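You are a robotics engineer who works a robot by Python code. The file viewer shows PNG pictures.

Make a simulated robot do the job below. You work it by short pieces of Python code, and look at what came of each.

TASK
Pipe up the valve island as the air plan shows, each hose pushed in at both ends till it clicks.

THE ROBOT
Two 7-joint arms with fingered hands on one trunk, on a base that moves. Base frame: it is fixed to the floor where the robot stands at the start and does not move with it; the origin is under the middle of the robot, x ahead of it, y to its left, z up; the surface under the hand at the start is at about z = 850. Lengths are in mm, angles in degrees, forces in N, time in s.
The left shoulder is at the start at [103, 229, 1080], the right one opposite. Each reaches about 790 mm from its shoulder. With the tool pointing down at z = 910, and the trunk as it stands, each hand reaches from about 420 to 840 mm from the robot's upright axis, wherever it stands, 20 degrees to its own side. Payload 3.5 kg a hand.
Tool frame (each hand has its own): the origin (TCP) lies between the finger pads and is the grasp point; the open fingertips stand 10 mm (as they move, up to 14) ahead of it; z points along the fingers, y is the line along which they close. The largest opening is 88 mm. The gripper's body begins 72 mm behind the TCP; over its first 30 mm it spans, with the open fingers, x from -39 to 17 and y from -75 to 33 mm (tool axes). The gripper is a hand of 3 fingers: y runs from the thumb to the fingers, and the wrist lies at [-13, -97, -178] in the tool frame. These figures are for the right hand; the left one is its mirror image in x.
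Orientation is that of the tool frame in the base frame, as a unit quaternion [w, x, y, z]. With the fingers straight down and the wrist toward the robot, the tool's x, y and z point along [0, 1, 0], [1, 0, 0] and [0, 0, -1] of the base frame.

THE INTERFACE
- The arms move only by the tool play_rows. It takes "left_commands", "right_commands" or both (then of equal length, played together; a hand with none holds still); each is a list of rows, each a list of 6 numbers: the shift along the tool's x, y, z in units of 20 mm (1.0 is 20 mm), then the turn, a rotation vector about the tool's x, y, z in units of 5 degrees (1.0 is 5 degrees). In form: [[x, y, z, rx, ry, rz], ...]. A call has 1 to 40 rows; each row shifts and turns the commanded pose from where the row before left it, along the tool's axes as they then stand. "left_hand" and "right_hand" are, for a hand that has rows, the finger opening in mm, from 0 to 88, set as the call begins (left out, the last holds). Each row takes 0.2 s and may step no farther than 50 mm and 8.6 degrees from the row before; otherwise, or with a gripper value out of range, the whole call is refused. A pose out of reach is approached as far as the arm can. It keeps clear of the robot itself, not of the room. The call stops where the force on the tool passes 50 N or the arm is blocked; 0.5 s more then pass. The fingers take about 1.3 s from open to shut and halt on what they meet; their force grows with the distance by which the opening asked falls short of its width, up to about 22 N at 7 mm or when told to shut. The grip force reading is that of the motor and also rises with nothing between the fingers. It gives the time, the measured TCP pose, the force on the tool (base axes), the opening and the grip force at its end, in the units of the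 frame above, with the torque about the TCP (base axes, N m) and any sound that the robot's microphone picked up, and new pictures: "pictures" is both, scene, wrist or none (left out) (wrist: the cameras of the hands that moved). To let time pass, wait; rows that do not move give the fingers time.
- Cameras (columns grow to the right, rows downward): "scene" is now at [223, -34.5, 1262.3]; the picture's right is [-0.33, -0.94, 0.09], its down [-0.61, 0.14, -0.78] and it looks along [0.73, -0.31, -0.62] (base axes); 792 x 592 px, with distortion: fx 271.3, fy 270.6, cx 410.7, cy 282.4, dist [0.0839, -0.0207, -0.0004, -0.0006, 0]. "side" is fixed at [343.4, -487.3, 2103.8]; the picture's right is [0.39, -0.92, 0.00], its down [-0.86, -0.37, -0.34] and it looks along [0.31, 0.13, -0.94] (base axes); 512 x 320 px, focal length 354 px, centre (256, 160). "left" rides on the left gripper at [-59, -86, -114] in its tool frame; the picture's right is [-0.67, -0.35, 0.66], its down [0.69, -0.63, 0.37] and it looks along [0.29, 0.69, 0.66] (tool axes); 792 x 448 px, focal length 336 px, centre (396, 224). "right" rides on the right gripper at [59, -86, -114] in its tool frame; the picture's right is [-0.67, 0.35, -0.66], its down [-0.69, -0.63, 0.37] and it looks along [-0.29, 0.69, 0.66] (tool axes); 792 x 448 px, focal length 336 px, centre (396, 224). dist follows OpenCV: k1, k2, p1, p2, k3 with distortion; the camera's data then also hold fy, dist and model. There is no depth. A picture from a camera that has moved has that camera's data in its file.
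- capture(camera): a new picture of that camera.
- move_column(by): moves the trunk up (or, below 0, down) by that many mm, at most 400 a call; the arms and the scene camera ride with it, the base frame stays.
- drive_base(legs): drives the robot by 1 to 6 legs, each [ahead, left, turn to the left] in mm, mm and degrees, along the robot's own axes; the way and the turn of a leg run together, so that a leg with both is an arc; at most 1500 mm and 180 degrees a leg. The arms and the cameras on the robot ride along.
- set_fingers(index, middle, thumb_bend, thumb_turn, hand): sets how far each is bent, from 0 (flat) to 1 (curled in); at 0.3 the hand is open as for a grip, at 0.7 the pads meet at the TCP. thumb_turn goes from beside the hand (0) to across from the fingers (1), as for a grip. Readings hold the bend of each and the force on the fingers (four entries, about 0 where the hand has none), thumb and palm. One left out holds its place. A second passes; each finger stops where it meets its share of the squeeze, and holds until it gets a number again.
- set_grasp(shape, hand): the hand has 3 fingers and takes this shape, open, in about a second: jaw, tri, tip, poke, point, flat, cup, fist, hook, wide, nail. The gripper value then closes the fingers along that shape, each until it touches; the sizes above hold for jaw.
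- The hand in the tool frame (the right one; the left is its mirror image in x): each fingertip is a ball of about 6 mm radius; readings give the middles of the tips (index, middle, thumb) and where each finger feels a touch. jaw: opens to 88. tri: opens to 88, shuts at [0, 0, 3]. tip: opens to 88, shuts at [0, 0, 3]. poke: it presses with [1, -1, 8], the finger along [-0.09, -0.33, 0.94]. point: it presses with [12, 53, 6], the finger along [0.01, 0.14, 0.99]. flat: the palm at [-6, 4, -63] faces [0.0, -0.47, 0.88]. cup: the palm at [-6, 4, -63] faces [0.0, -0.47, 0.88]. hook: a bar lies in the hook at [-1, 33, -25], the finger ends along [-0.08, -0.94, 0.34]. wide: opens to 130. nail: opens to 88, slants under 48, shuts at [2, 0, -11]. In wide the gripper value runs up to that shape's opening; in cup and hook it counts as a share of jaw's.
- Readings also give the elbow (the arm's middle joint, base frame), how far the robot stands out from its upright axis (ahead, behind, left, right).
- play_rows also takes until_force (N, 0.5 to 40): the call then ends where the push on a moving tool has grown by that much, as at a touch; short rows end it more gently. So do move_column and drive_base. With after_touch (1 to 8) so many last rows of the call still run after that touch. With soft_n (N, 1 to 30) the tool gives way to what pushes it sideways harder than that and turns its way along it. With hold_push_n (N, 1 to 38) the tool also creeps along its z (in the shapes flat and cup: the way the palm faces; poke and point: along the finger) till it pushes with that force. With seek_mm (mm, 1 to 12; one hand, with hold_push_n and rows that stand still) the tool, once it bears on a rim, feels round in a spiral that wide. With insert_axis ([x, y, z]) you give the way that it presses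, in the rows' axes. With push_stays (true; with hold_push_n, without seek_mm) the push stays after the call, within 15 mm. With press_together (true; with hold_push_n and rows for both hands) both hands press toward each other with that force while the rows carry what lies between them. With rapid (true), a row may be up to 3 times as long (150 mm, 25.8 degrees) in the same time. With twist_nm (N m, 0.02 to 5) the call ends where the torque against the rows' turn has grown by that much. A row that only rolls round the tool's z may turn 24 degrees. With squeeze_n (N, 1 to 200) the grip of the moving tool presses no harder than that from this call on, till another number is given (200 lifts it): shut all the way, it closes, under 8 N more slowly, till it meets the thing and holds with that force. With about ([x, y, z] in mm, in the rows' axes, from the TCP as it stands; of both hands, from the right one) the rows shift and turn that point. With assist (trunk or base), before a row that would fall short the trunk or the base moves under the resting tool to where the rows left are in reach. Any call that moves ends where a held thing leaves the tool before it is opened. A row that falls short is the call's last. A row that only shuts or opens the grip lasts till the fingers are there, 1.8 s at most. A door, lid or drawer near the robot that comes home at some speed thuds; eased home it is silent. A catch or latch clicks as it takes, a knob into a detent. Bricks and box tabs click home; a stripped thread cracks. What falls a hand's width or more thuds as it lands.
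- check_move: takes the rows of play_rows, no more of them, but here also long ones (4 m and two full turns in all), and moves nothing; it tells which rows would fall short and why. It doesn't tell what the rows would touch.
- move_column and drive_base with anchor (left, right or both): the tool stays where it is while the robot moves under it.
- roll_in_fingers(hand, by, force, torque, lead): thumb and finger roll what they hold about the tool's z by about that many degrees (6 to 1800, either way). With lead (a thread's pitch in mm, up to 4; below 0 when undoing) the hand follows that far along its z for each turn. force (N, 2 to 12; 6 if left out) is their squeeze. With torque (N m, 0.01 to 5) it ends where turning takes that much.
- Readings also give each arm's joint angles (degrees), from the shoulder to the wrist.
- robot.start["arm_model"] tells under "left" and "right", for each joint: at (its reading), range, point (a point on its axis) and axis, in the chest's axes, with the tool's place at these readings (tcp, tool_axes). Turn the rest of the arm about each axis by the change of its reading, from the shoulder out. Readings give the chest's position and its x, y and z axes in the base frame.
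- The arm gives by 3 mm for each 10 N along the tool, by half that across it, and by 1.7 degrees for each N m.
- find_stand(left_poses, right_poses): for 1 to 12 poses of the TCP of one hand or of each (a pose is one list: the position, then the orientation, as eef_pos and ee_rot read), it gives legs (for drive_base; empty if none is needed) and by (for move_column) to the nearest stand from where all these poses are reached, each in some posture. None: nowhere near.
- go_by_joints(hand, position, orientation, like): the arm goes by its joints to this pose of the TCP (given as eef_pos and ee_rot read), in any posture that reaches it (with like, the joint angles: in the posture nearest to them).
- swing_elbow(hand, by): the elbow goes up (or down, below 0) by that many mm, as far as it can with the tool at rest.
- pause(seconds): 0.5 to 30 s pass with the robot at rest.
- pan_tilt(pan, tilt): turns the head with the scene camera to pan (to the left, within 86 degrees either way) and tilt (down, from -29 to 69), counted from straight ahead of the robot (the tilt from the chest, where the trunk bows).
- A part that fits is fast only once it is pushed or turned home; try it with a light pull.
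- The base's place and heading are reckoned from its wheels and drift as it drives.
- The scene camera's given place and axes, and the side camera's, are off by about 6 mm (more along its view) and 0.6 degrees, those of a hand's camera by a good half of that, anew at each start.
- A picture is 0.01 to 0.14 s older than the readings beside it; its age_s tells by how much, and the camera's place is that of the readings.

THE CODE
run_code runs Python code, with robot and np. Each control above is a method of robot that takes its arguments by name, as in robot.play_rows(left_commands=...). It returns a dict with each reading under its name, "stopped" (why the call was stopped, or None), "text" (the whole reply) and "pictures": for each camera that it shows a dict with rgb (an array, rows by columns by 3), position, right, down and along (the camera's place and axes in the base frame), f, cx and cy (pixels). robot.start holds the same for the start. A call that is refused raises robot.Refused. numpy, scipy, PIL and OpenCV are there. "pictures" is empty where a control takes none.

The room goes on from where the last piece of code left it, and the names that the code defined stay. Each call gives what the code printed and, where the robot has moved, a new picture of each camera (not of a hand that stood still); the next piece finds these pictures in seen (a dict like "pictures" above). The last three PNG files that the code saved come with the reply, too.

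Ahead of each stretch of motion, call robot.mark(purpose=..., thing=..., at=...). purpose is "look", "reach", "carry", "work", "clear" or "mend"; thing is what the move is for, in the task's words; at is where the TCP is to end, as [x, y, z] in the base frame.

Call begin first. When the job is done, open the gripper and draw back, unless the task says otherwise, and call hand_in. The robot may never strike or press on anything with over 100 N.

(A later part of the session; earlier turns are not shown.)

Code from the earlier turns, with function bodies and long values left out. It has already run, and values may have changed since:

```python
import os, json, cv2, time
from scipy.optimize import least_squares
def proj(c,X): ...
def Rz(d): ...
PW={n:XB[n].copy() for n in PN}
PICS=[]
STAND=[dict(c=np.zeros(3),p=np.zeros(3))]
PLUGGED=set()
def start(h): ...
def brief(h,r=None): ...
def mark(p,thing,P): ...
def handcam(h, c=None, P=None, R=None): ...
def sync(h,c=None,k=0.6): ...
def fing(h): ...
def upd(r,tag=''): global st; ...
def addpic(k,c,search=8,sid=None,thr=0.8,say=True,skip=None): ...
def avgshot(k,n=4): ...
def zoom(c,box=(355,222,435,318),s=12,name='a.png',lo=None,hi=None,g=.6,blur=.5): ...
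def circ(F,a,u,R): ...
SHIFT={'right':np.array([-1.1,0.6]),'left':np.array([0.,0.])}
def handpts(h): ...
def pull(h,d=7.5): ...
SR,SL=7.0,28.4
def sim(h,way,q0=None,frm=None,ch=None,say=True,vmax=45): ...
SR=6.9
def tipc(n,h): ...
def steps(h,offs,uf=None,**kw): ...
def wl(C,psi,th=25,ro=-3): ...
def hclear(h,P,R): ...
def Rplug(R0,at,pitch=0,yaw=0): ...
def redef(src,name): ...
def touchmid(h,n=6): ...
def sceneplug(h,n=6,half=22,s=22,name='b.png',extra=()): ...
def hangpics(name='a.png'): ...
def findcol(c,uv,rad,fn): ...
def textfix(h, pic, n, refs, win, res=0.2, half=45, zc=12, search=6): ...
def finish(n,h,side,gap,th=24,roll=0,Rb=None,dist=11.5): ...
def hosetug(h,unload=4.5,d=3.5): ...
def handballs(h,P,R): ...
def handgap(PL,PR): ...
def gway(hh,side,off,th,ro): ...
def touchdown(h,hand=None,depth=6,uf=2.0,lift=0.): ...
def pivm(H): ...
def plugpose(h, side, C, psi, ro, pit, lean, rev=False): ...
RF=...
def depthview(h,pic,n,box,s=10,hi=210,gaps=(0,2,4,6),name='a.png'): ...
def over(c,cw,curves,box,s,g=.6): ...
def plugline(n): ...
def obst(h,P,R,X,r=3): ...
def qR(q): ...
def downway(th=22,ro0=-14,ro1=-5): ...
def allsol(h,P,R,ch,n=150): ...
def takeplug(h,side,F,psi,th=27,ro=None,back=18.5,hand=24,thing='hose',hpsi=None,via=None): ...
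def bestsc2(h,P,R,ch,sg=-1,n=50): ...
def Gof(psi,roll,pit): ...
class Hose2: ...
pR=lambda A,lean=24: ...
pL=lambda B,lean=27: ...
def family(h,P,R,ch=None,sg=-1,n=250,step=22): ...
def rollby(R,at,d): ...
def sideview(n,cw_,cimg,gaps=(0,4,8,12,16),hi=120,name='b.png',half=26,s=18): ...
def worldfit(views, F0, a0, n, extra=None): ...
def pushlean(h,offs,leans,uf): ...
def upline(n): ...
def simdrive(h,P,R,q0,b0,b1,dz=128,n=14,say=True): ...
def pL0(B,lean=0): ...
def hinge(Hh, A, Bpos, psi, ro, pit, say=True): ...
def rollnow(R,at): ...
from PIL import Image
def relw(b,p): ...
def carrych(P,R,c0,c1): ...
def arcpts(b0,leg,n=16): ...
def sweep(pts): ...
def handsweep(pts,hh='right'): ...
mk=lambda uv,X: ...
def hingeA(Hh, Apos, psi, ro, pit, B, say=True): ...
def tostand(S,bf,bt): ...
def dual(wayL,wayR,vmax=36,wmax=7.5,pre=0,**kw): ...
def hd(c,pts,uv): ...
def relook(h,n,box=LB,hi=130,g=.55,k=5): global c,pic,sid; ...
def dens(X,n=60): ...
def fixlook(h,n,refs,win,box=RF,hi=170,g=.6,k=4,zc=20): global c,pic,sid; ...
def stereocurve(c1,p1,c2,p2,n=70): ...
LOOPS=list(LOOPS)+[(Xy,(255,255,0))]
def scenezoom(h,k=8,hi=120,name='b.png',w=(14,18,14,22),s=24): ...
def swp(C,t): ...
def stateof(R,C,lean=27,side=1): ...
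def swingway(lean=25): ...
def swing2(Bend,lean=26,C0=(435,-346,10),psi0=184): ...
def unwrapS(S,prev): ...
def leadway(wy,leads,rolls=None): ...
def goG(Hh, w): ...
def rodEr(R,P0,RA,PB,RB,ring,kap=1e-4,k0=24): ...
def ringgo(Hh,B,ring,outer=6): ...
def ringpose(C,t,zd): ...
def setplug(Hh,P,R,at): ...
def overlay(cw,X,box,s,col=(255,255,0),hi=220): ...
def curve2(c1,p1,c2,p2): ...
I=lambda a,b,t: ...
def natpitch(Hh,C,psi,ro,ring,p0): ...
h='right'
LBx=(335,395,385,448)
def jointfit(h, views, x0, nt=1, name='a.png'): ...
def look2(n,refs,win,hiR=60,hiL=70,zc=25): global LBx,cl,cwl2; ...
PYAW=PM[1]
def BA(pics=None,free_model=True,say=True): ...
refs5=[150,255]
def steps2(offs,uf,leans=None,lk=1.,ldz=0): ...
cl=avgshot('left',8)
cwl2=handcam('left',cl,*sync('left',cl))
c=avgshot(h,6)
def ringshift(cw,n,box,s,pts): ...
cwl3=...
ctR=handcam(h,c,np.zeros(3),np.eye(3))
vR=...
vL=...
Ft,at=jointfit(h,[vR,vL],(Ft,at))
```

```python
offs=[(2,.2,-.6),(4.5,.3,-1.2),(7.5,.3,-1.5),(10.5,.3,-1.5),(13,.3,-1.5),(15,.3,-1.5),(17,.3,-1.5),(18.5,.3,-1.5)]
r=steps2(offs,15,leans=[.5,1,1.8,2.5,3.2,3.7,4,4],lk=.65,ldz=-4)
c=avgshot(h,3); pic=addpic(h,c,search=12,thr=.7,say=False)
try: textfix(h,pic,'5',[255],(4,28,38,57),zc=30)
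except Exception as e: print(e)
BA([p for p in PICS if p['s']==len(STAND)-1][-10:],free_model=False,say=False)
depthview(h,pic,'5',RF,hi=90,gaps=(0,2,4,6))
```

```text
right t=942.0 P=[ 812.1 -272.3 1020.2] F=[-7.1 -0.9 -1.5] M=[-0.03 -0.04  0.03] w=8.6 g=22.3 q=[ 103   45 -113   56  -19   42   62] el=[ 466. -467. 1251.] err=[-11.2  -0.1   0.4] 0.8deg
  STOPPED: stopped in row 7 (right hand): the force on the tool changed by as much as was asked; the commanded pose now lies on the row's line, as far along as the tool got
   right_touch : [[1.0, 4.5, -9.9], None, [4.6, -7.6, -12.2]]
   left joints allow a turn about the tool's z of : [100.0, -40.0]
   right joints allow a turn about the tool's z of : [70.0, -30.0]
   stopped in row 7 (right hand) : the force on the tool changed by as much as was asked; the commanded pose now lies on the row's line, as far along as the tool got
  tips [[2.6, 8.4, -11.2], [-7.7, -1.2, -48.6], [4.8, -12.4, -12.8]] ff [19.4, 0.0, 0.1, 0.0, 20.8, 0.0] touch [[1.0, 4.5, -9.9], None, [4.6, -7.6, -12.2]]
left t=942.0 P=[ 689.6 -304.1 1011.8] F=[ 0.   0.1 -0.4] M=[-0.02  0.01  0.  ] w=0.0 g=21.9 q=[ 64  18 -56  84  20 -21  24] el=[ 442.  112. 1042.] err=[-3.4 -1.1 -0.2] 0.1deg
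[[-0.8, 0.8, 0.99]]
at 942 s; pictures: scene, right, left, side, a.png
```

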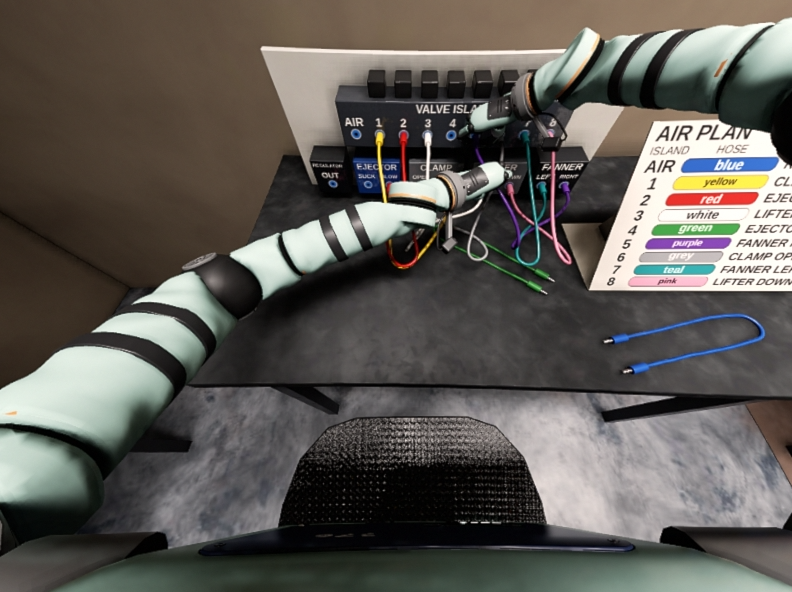

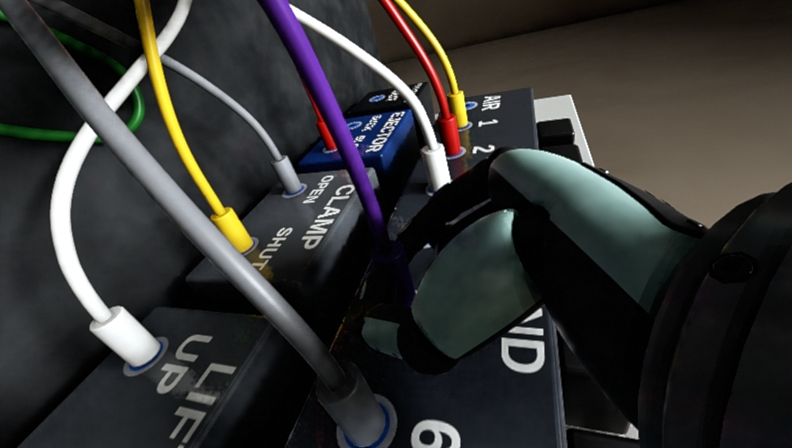

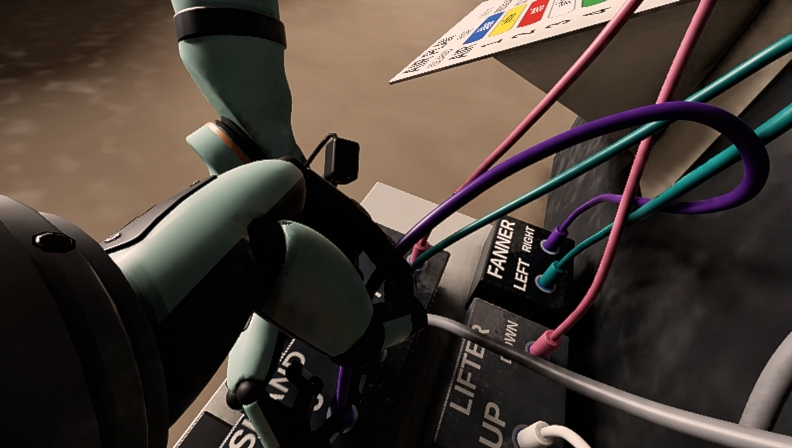

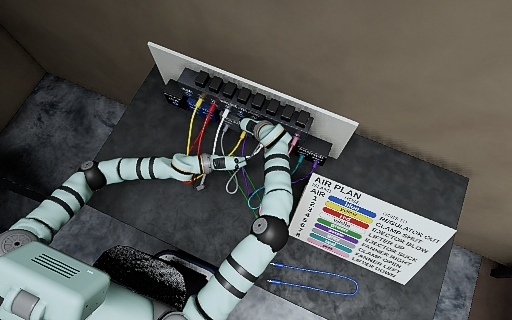

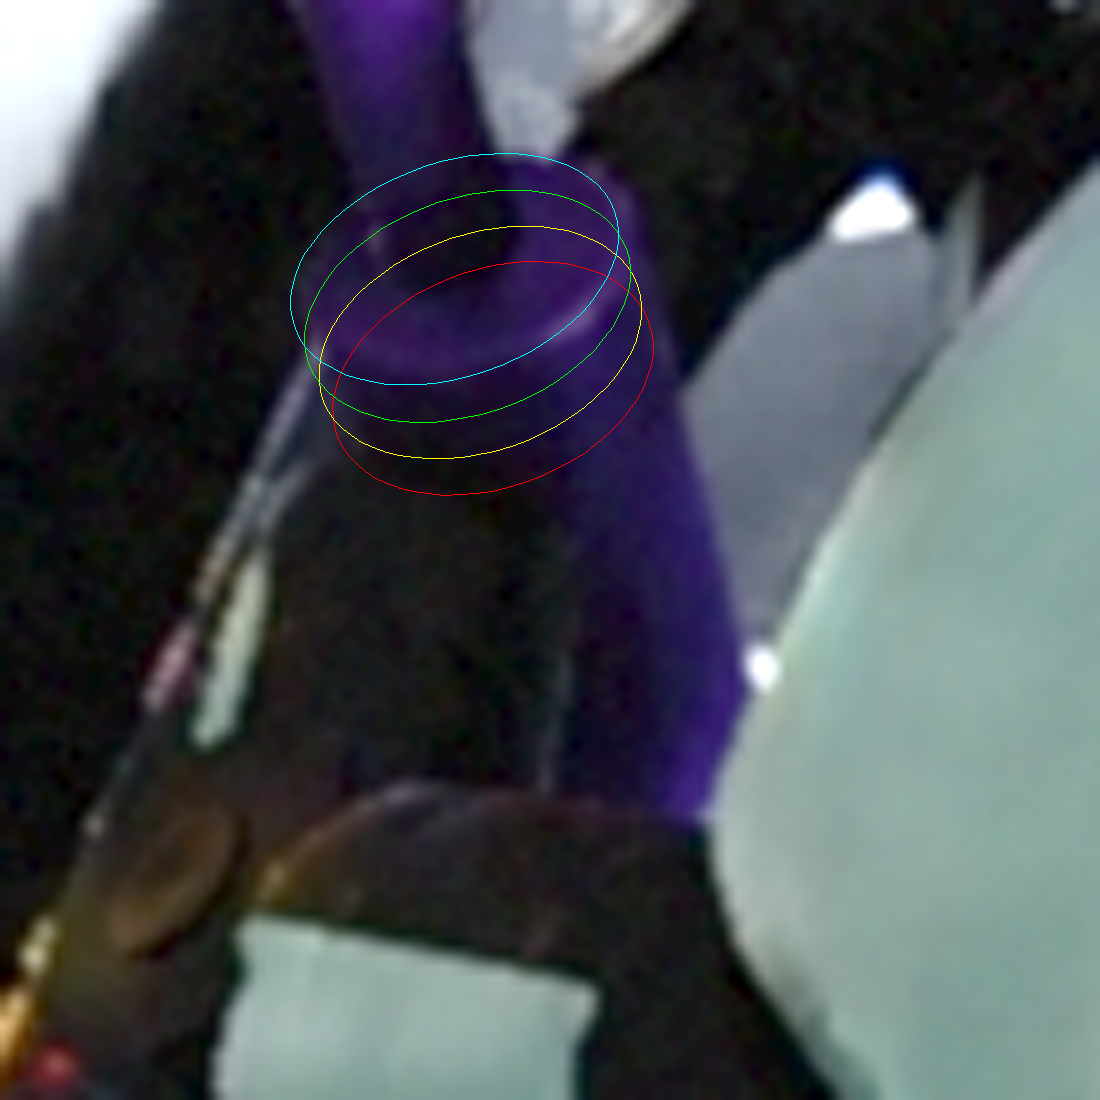

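```python
cl=avgshot('left',6); cwl2=handcam('left',cl,*sync('left',cl)); P,R=start(h)
u=proj(cwl2,PW['5'])[0]; LBx=(int(u[0]-28),int(u[1]-32),int(u[0]+24),int(u[1]+21)); im=zoom(cl,LBx,18,None,hi=130,g=.5).copy(); ax_=Rz(PYAW)@[1,0,0]
im2=im.copy()
for g_,r_,col in ((0,11,(255,0,0)),(6,SR,(0,255,0)),(6+SL,SR,(255,255,0))): cv2.polylines(im2,[((proj(cwl2,circ(PW['5']-ax_*g_,ax_,0,r_))+.5-LBx[:2])*18).astype(np.int32)],True,col,1)
Image.fromarray(np.hstack([im,im2])).save('a.png')
Image.fromarray(zoom(cl,(215,310,425,448),6,None,hi=130,g=.55)).save('b.png')
print(hclear(h,P,R),obst(h,P,R,plugline('6'),7)); print(handpts(h))
```

```text
[101.  86.  34.  32.  26.  23.  20.  71.] 6.0
[[  59.  -86. -114.   22.]
 [  30.  -75. -118.   15.]
 [ -13.  -45. -108.   32.]
 [  -8.  -15.  -85.   20.]
 [  -5.   15.  -70.   20.]
 [   0.   30.  -40.   12.]
 [   0.  -35.  -40.   15.]]
at 942 s; pictures: a.png, b.png
```

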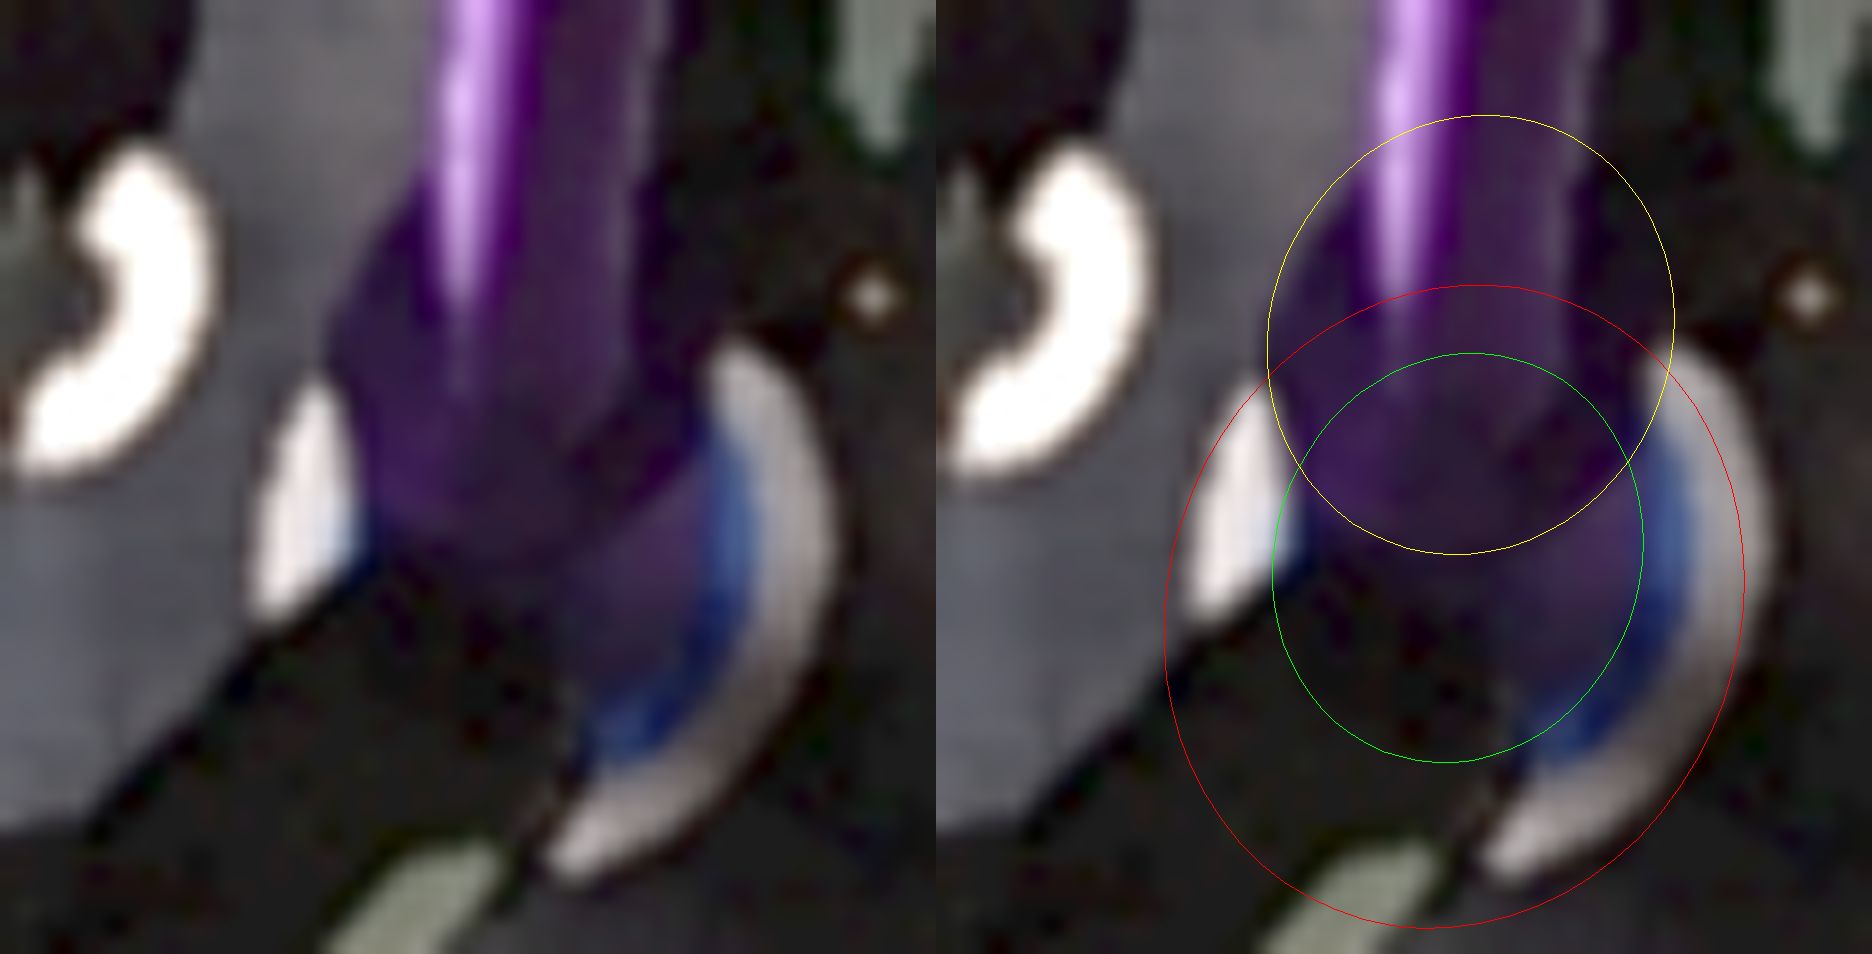

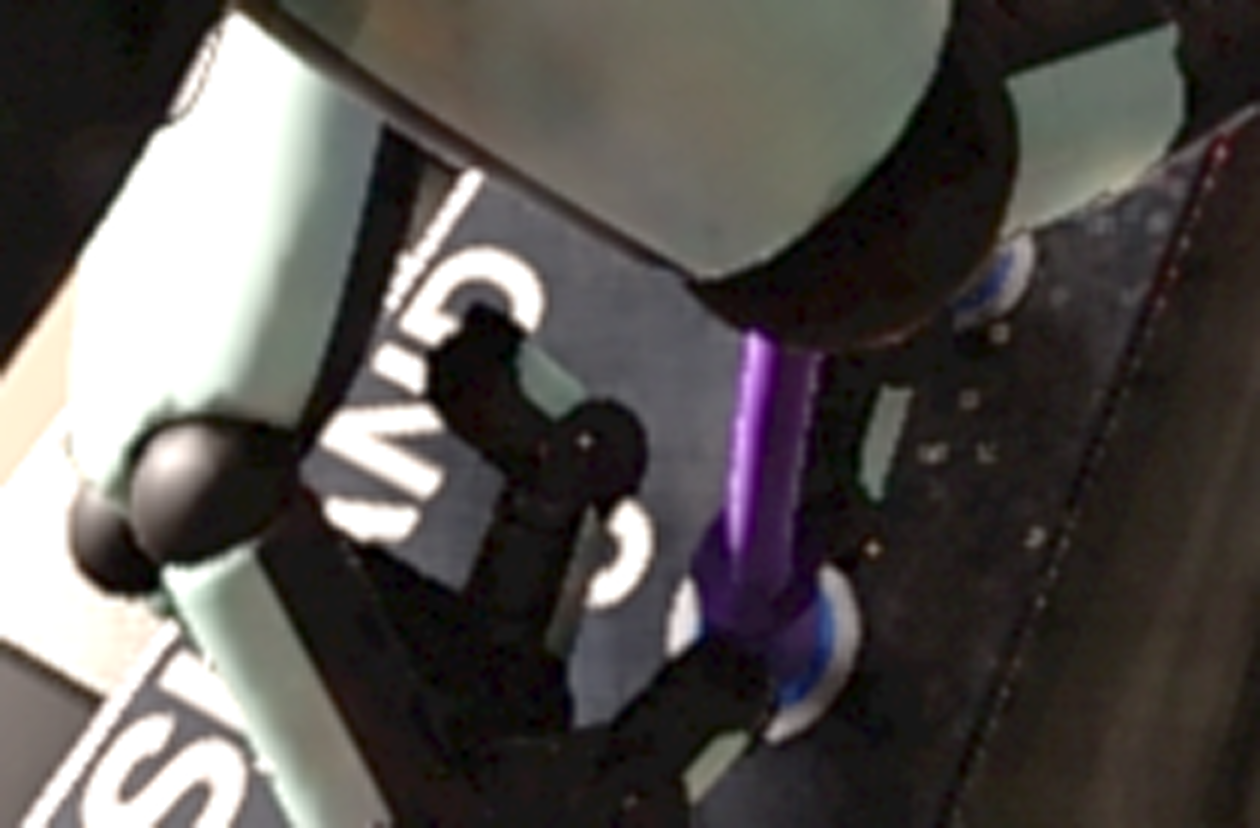

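```python
offs=[(0,-.9,-1.1),(2,-1,-1.3),(4.5,-1,-1.3),(7,-1,-1.3),(9,-1,-1.3),(11,-1,-1.3),(12.5,-1,-1.3),(14,-1,-1.3)]
r=steps2(offs,16,leans=[0,.3,.6,1,1.3,1.6,2,2],lk=.5,ldz=-2)
c=avgshot(h,3); pic=addpic(h,c,search=12,thr=.7,say=False)
try: textfix(h,pic,'5',[255],(6,28,38,57),zc=30)
except Exception as e: print(e)
BA([p for p in PICS if p['s']==len(STAND)-1][-10:],free_model=False,say=False)
depthview(h,pic,'5',RF,hi=90,gaps=(0,2,4,6))
```

```text
right t=944.6 P=[ 820.  -272.  1017.8] F=[-21.4  -0.3  -3.3] M=[-0.01 -0.2   0.07] w=9.8 g=22.6 q=[ 102   43 -112   53  -19   41   60] el=[ 467. -459. 1245.] err=[-6.4  1.7 -1.3] 0.5deg
   right_touch : [[1.1, 5.1, -9.1], None, [5.5, -7.7, -14.4]]
   left joints allow a turn about the tool's z of : [110.0, -40.0]
   right joints allow a turn about the tool's z of : [70.0, -20.0]
   heard : snap
  tips [[2.6, 8.4, -11.2], [-7.7, -1.2, -48.6], [6.5, -10.5, -14.9]] ff [22.7, 0.1, 0.0, 0.1, 22.2, 0.1] touch [[1.1, 5.1, -9.1], None, [5.5, -7.7, -14.4]]
left t=944.6 P=[ 696.2 -304.  1011.5] F=[-0.6  0.6  0. ] M=[-0.05 -0.02  0.03] w=0.0 g=22.2 q=[ 66  18 -57  81  21 -19  23] el=[ 447.  113. 1044.] err=[-1.1  0.1  1.4] 0.2deg
[[-0.4, 0.4, 0.99]]
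at 945 s; pictures: scene, right, left, side, a.png
```

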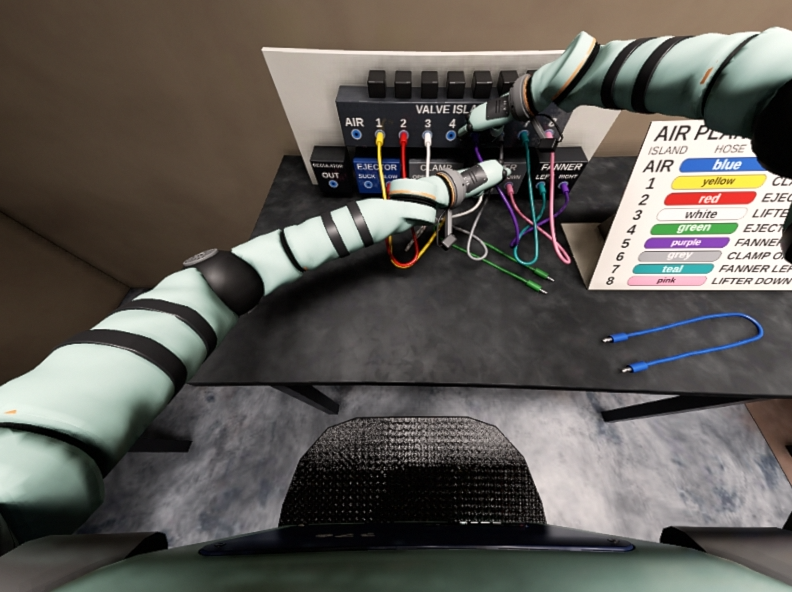

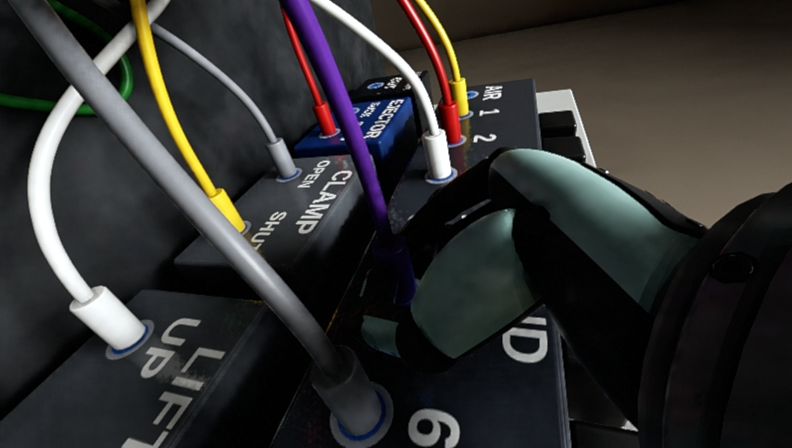

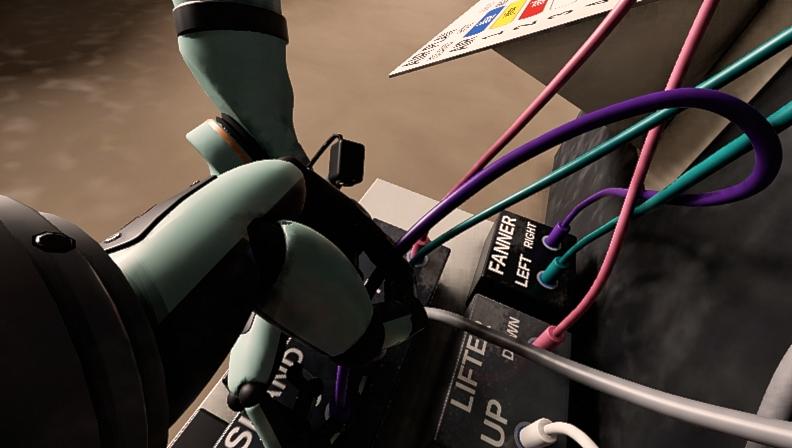

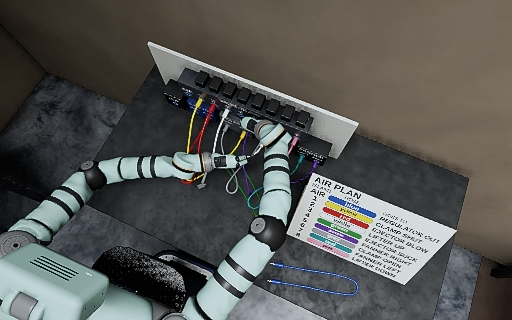

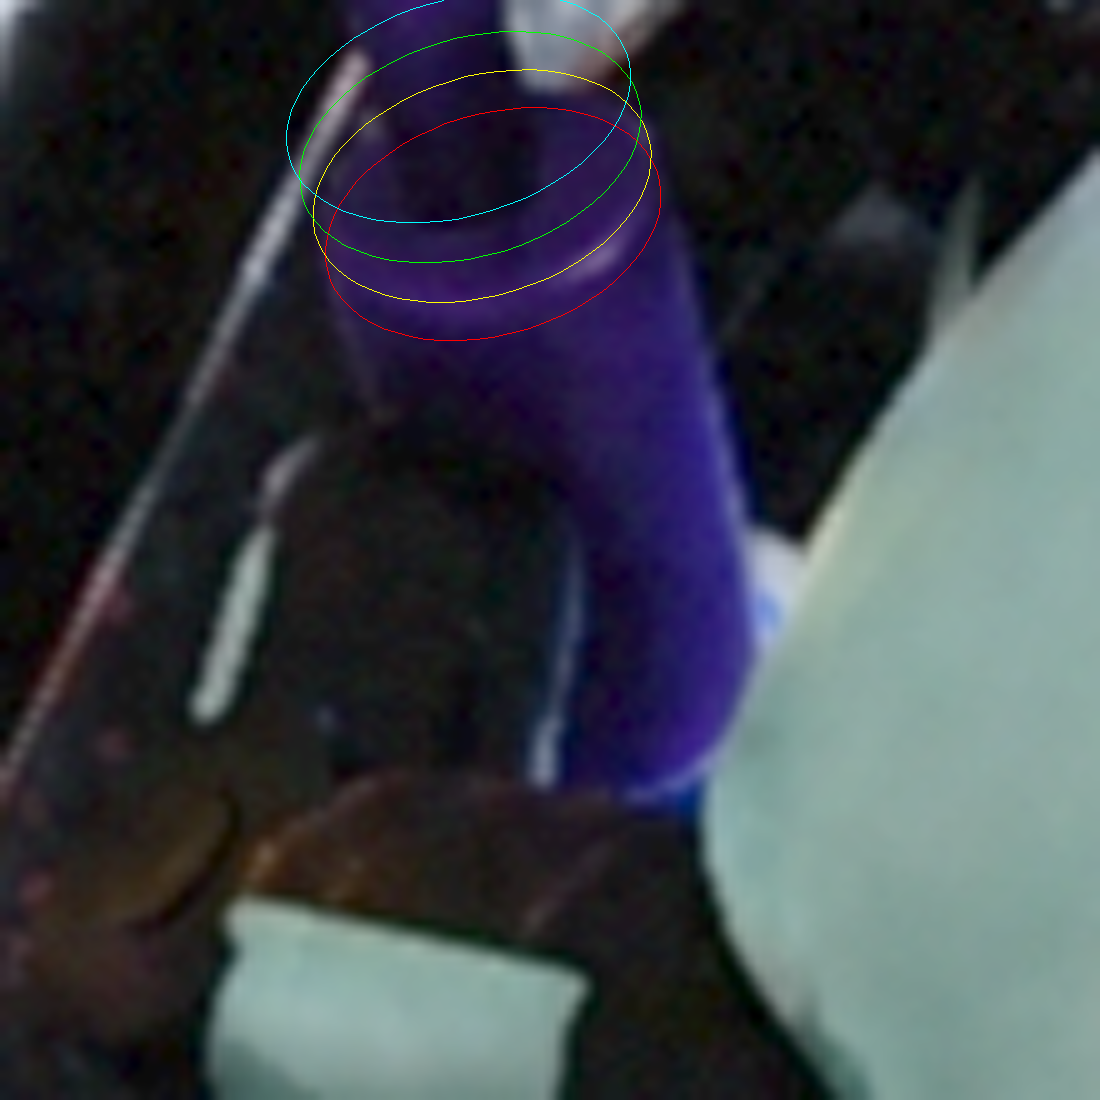

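```python
r=pull(h,15.5)
c=avgshot(h,3); pic=addpic(h,c,search=12,thr=.7,say=False)
try: textfix(h,pic,'5',[255],(6,28,38,57),zc=30)
except Exception as e: print(e)
BA([p for p in PICS if p['s']==len(STAND)-1][-10:],free_model=False,say=False); print(list(pic['obs']))
depthview(h,pic,'5',RF,hi=90,gaps=(0,2,4,6))
depthview(h,pic,'6',(290,320,410,448),s=8,hi=90,gaps=(0,2,4,6),name='b.png')
```

```text
right t=945.8 P=[ 815.6 -274.9 1016.5] F=[ 4.9 -0.1 -2.7] M=[0.02 0.05 0.03] w=6.9 g=21.9 q=[ 104   46 -112   60  -19   37   63] el=[ 463. -474. 1255.] err=[ 4.7 -1.4 -2.6] 0.7deg
   right_touch : [[2.5, 5.2, -11.3], None, [2.2, -7.1, -13.8]]
   right joints allow a turn about the tool's z of : [70.0, -40.0]
  tips [[3.4, 8.7, -9.9], [-6.8, -1.3, -49.6], [2.0, -10.6, -13.3]] ff [17.0, 0.0, 0.0, 0.0, 16.1, 0.0] touch [[2.5, 5.2, -11.3], None, [2.2, -7.1, -13.8]]
[[-1.6, -1.4, 0.99]]
['OUT', '5']
at 946 s; pictures: scene, right, left, side, a.png, b.png
```

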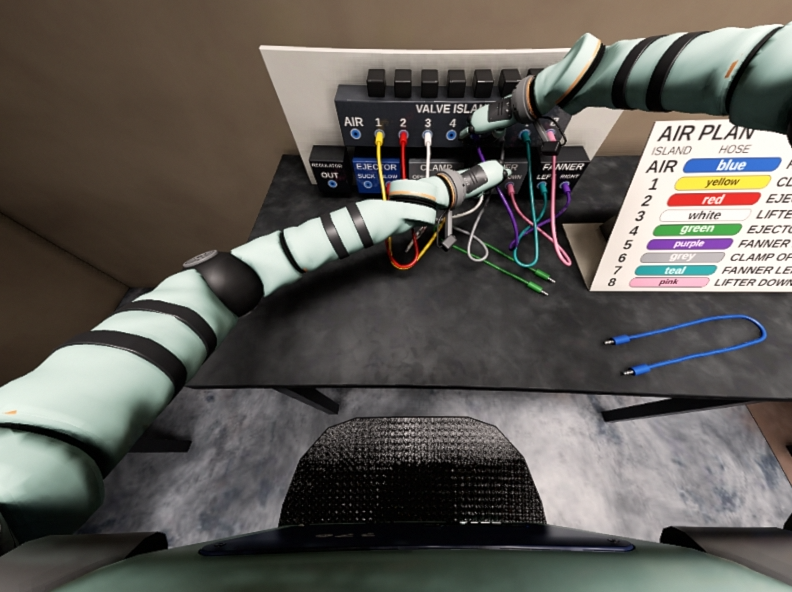

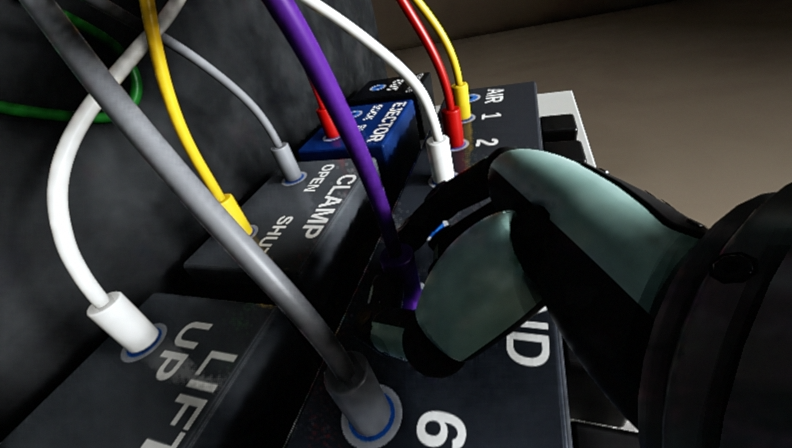

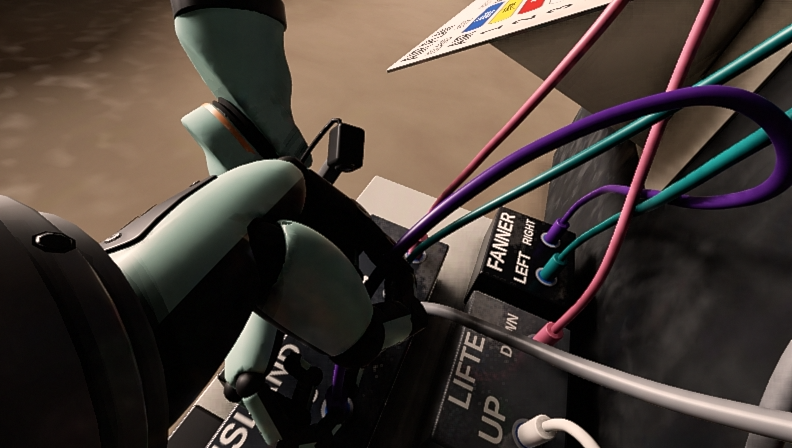

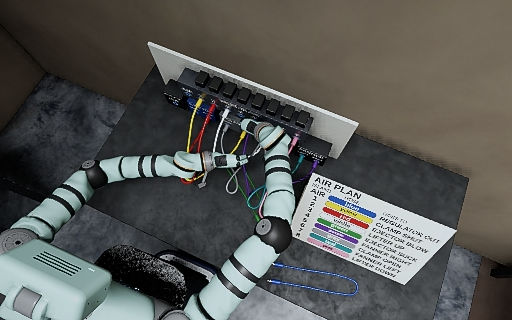

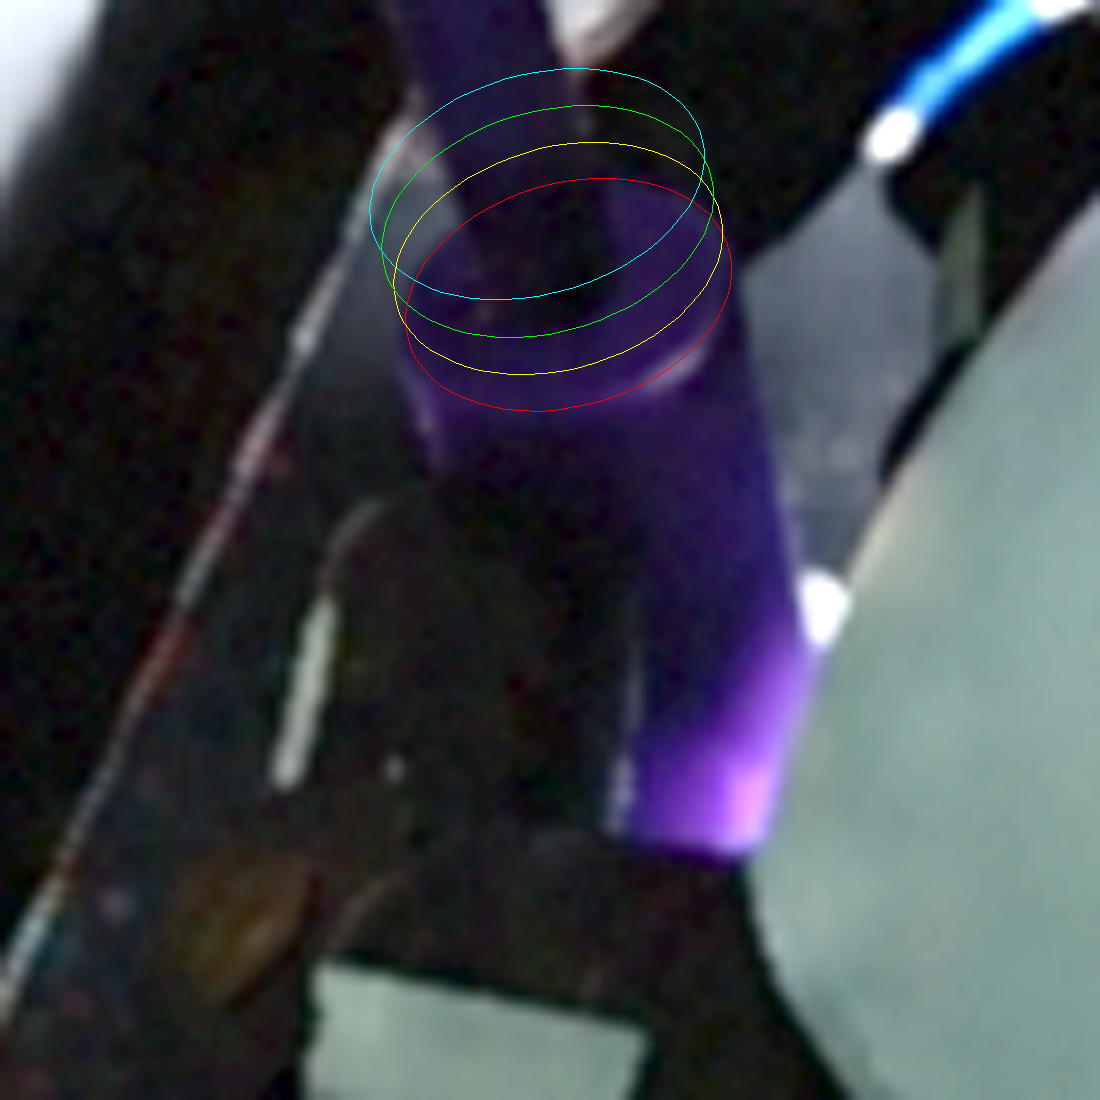

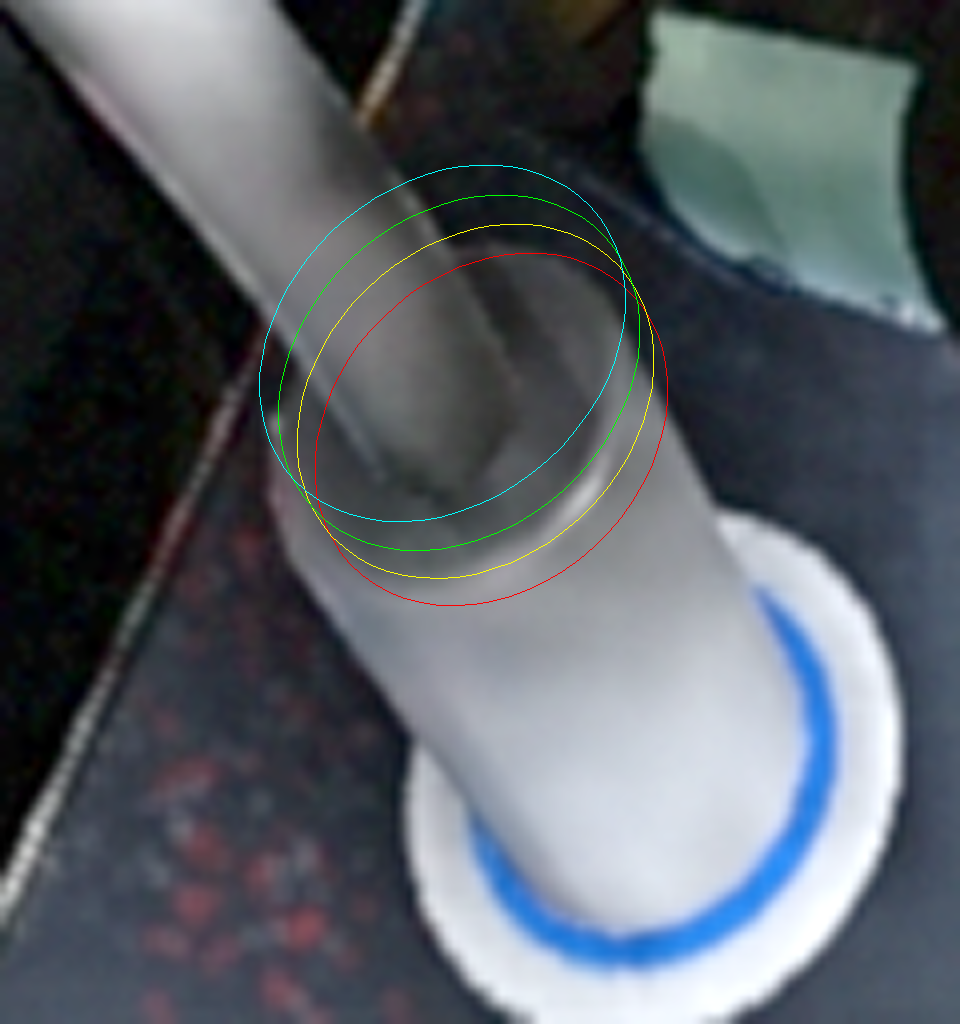

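```python
r=steps(h,[(-2.5,0,-.6),(-2.5,0,-.6),(-2.5,0,-.6)])
c=avgshot(h,3); pic=addpic(h,c,search=12,thr=.7,say=False)
try: textfix(h,pic,'5',[255],(6,28,38,57),zc=30)
except Exception as e: print(e)
BA([p for p in PICS if p['s']==len(STAND)-1][-10:],free_model=False,say=False); print(list(pic['obs']))
depthview(h,pic,'5',RF,hi=90,gaps=(0,2,4,6))
```

```text
right t=946.5 P=[ 814.3 -275.8 1015.8] F=[ 8.3 -0.7 -0.7] M=[-0.03  0.09  0.03] w=5.4 g=21.5 q=[ 104   47 -112   61  -19   36   63] el=[ 464. -477. 1257.] err=[ 5.9 -2.4 -2.7] 0.8deg
   left_mean force : [-0.26, -0.25, -0.33]
   right_mean force : [9.67, -0.75, -0.07]
   right_touch : [[2.3, 4.9, -11.8], None, [1.5, -6.6, -12.7]]
   right joints allow a turn about the tool's z of : [70.0, -40.0]
  tips [[3.4, 8.7, -9.9], [-7.2, -0.7, -48.8], [2.0, -10.6, -13.3]] ff [17.8, 0.1, 0.0, 0.0, 17.6, 0.0] touch [[2.3, 4.9, -11.8], None, [1.5, -6.6, -12.7]]
[[0.8, -0.4, 0.99]]
['OUT', '5']
at 947 s; pictures: scene, side, a.png
```

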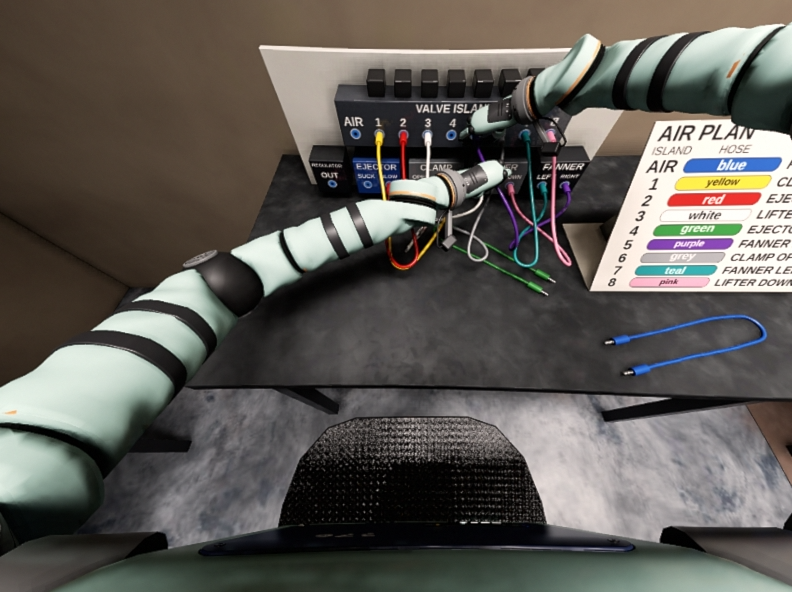

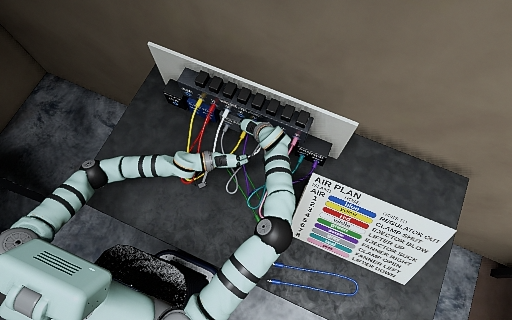

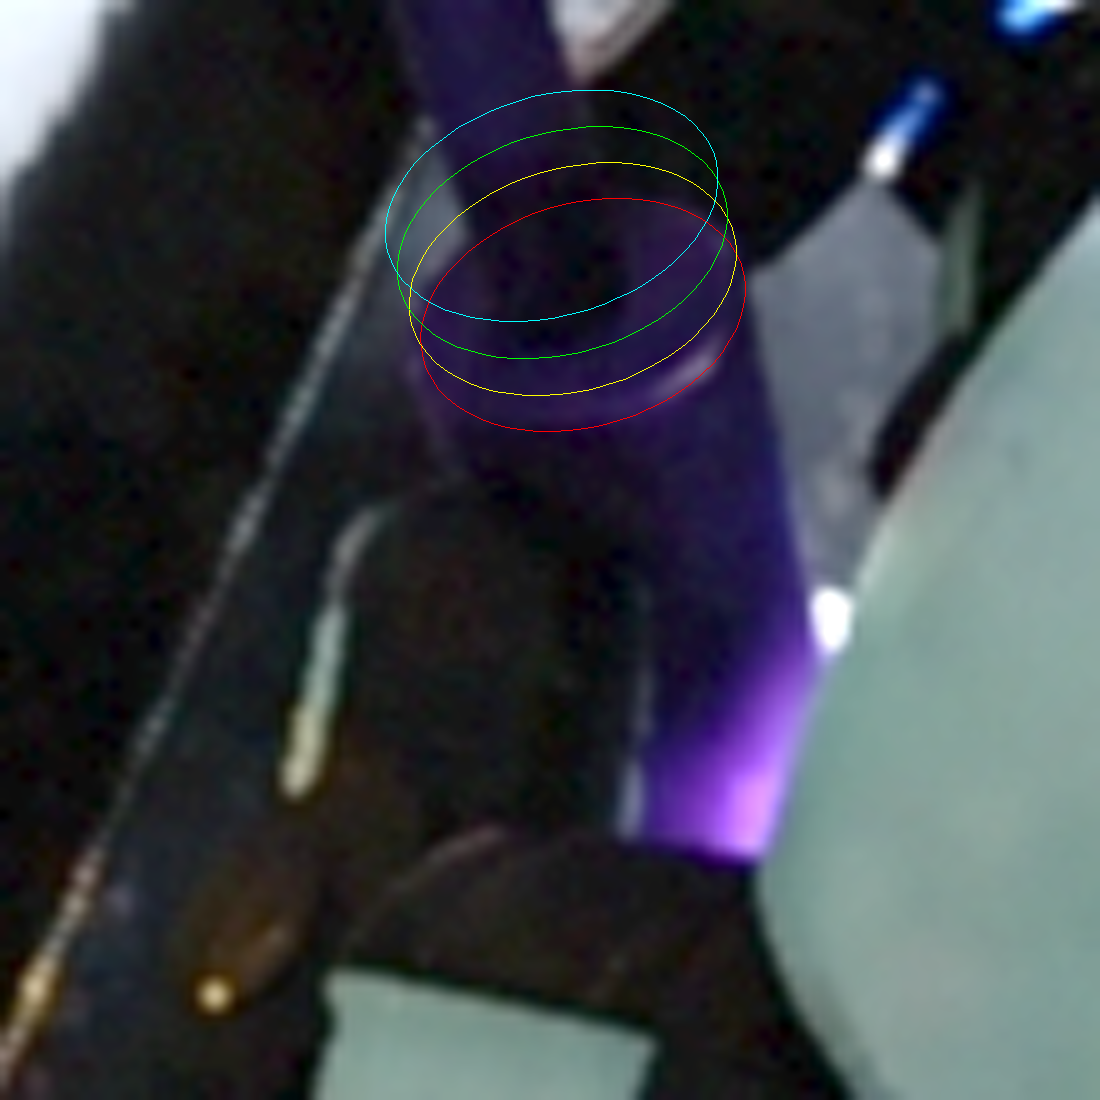

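```python
PLUGGED.add('5')
P,R=start('right'); P1=P-26*R[:,2]; PL,RL=start('left'); PL1=PL-55*RL[:,2]
wR=[(P1,R),(P1+[-20,-30,55],R),pR((660,-410,300,-25,3,0),27)]
wL=[(PL-25*RL[:,2],RL),(PL1,RL),wl((575,-215,150),45,20,-3)]
print([handgap(a,b) for a,b in zip(wL,wR)],[[int(obst('left',*w,dens(l[0]))) for w in wL] for l in LOOPS[:4]]); sim('left',wL); sim('right',wR)
mark('clear','purple hose',wR[-1][0])
r=upd(robot.play_rows(right_commands=[[0]*6]*2,left_commands=[[0]*6]*2,right_hand=24,left_hand=30)); brief('right',r); fing('right'); fing('left')
r=dual(wL,wR,vmax=28,wmax=7)
```

```text
[np.float64(44.0), np.float64(91.0), np.float64(175.0)] [[107, 136, 142], [69, 98, 110], [73, 83, 108], [113, 132, 137]]
0 q [ 67  23 -60  89  15 -23  35] minscore 46 lim 46 arm 153 hand 143 body 224
1 q [ 65  25 -57  97  21 -29  32] minscore 47 lim 47 arm 148 hand 161 body 230
2 q [  66   14  -51  107   63 -118   68] minscore 36 lim 36 arm 107 hand 162 body 182
0 q [ 104   52 -107   67  -30   36   71] minscore 40 lim 40 arm 95 hand 39 body 264
1 q [102  61 -94  73 -50  45  82] minscore 46 lim 46 arm 104 hand 50 body 271
2 q [ 88  88 -66 106 -93  57 132] minscore 38 lim 38 arm 136 hand 97 body 289
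right t=949.9 P=[ 814.3 -273.6 1016.6] F=[0.8 0.5 0. ] M=[-0.03  0.01 -0.02] w=24.8 g=0.0 q=[ 103   46 -112   59  -19   37   62] el=[ 465. -473. 1251.] err=[ 5.9 -0.2 -1.9] 0.7deg
   left_mean force : [0.33, 0.02, -0.13]
   right_mean force : [0.31, 0.17, -0.04]
   left joints allow a turn about the tool's z of : [100.0, -40.0]
   right joints allow a turn about the tool's z of : [60.0, -30.0]
  tips [[1.8, 18.3, -11.1], [-6.9, -3.1, -39.2], [1.9, -18.7, -11.9]] ff [0.0, 0.0, 0.1, 0.1, 0.3, 0.0] touch None
  tips [[-0.7, 20.9, -11.2], [6.9, -3.1, -39.9], [-1.0, -22.2, -10.8]] ff [0.0, 0.0, 0.0, 0.1, 0.0, 0.0] touch None
rows 13
left t=952.9 P=[ 578.8 -214.   993. ] F=[0.6 0.1 1.3] M=[0.   0.02 0.02] w=31.5 g=0.1 q=[  70   17  -54  108   66 -115   71] el=[ 457.   97. 1065.] err=[-1.  -1.4  1.7] 0.3deg
  tips [[-0.7, 20.9, -11.2], [6.9, -3.1, -39.9], [-1.0, -22.2, -10.8]] ff [0.0, 0.0, 0.1, 0.0, 0.1, 0.0] touch None
right t=952.9 P=[ 666.9 -410.9 1141. ] F=[ 0.1 -1.  -0.2] M=[0.04 0.   0.01] w=24.8 g=0.0 q=[ 148   79 -146  105  -46   26  116] el=[ 300. -579. 1390.] err=[ 0.4  0.2 -1. ] 0.3deg
  tips [[1.8, 18.3, -11.1], [-6.9, -3.1, -39.2], [1.9, -18.7, -11.9]] ff [0.0, 0.0, 0.0, 0.1, 0.1, 0.0] touch None
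at 953 s; pictures: scene, right, left, side
```

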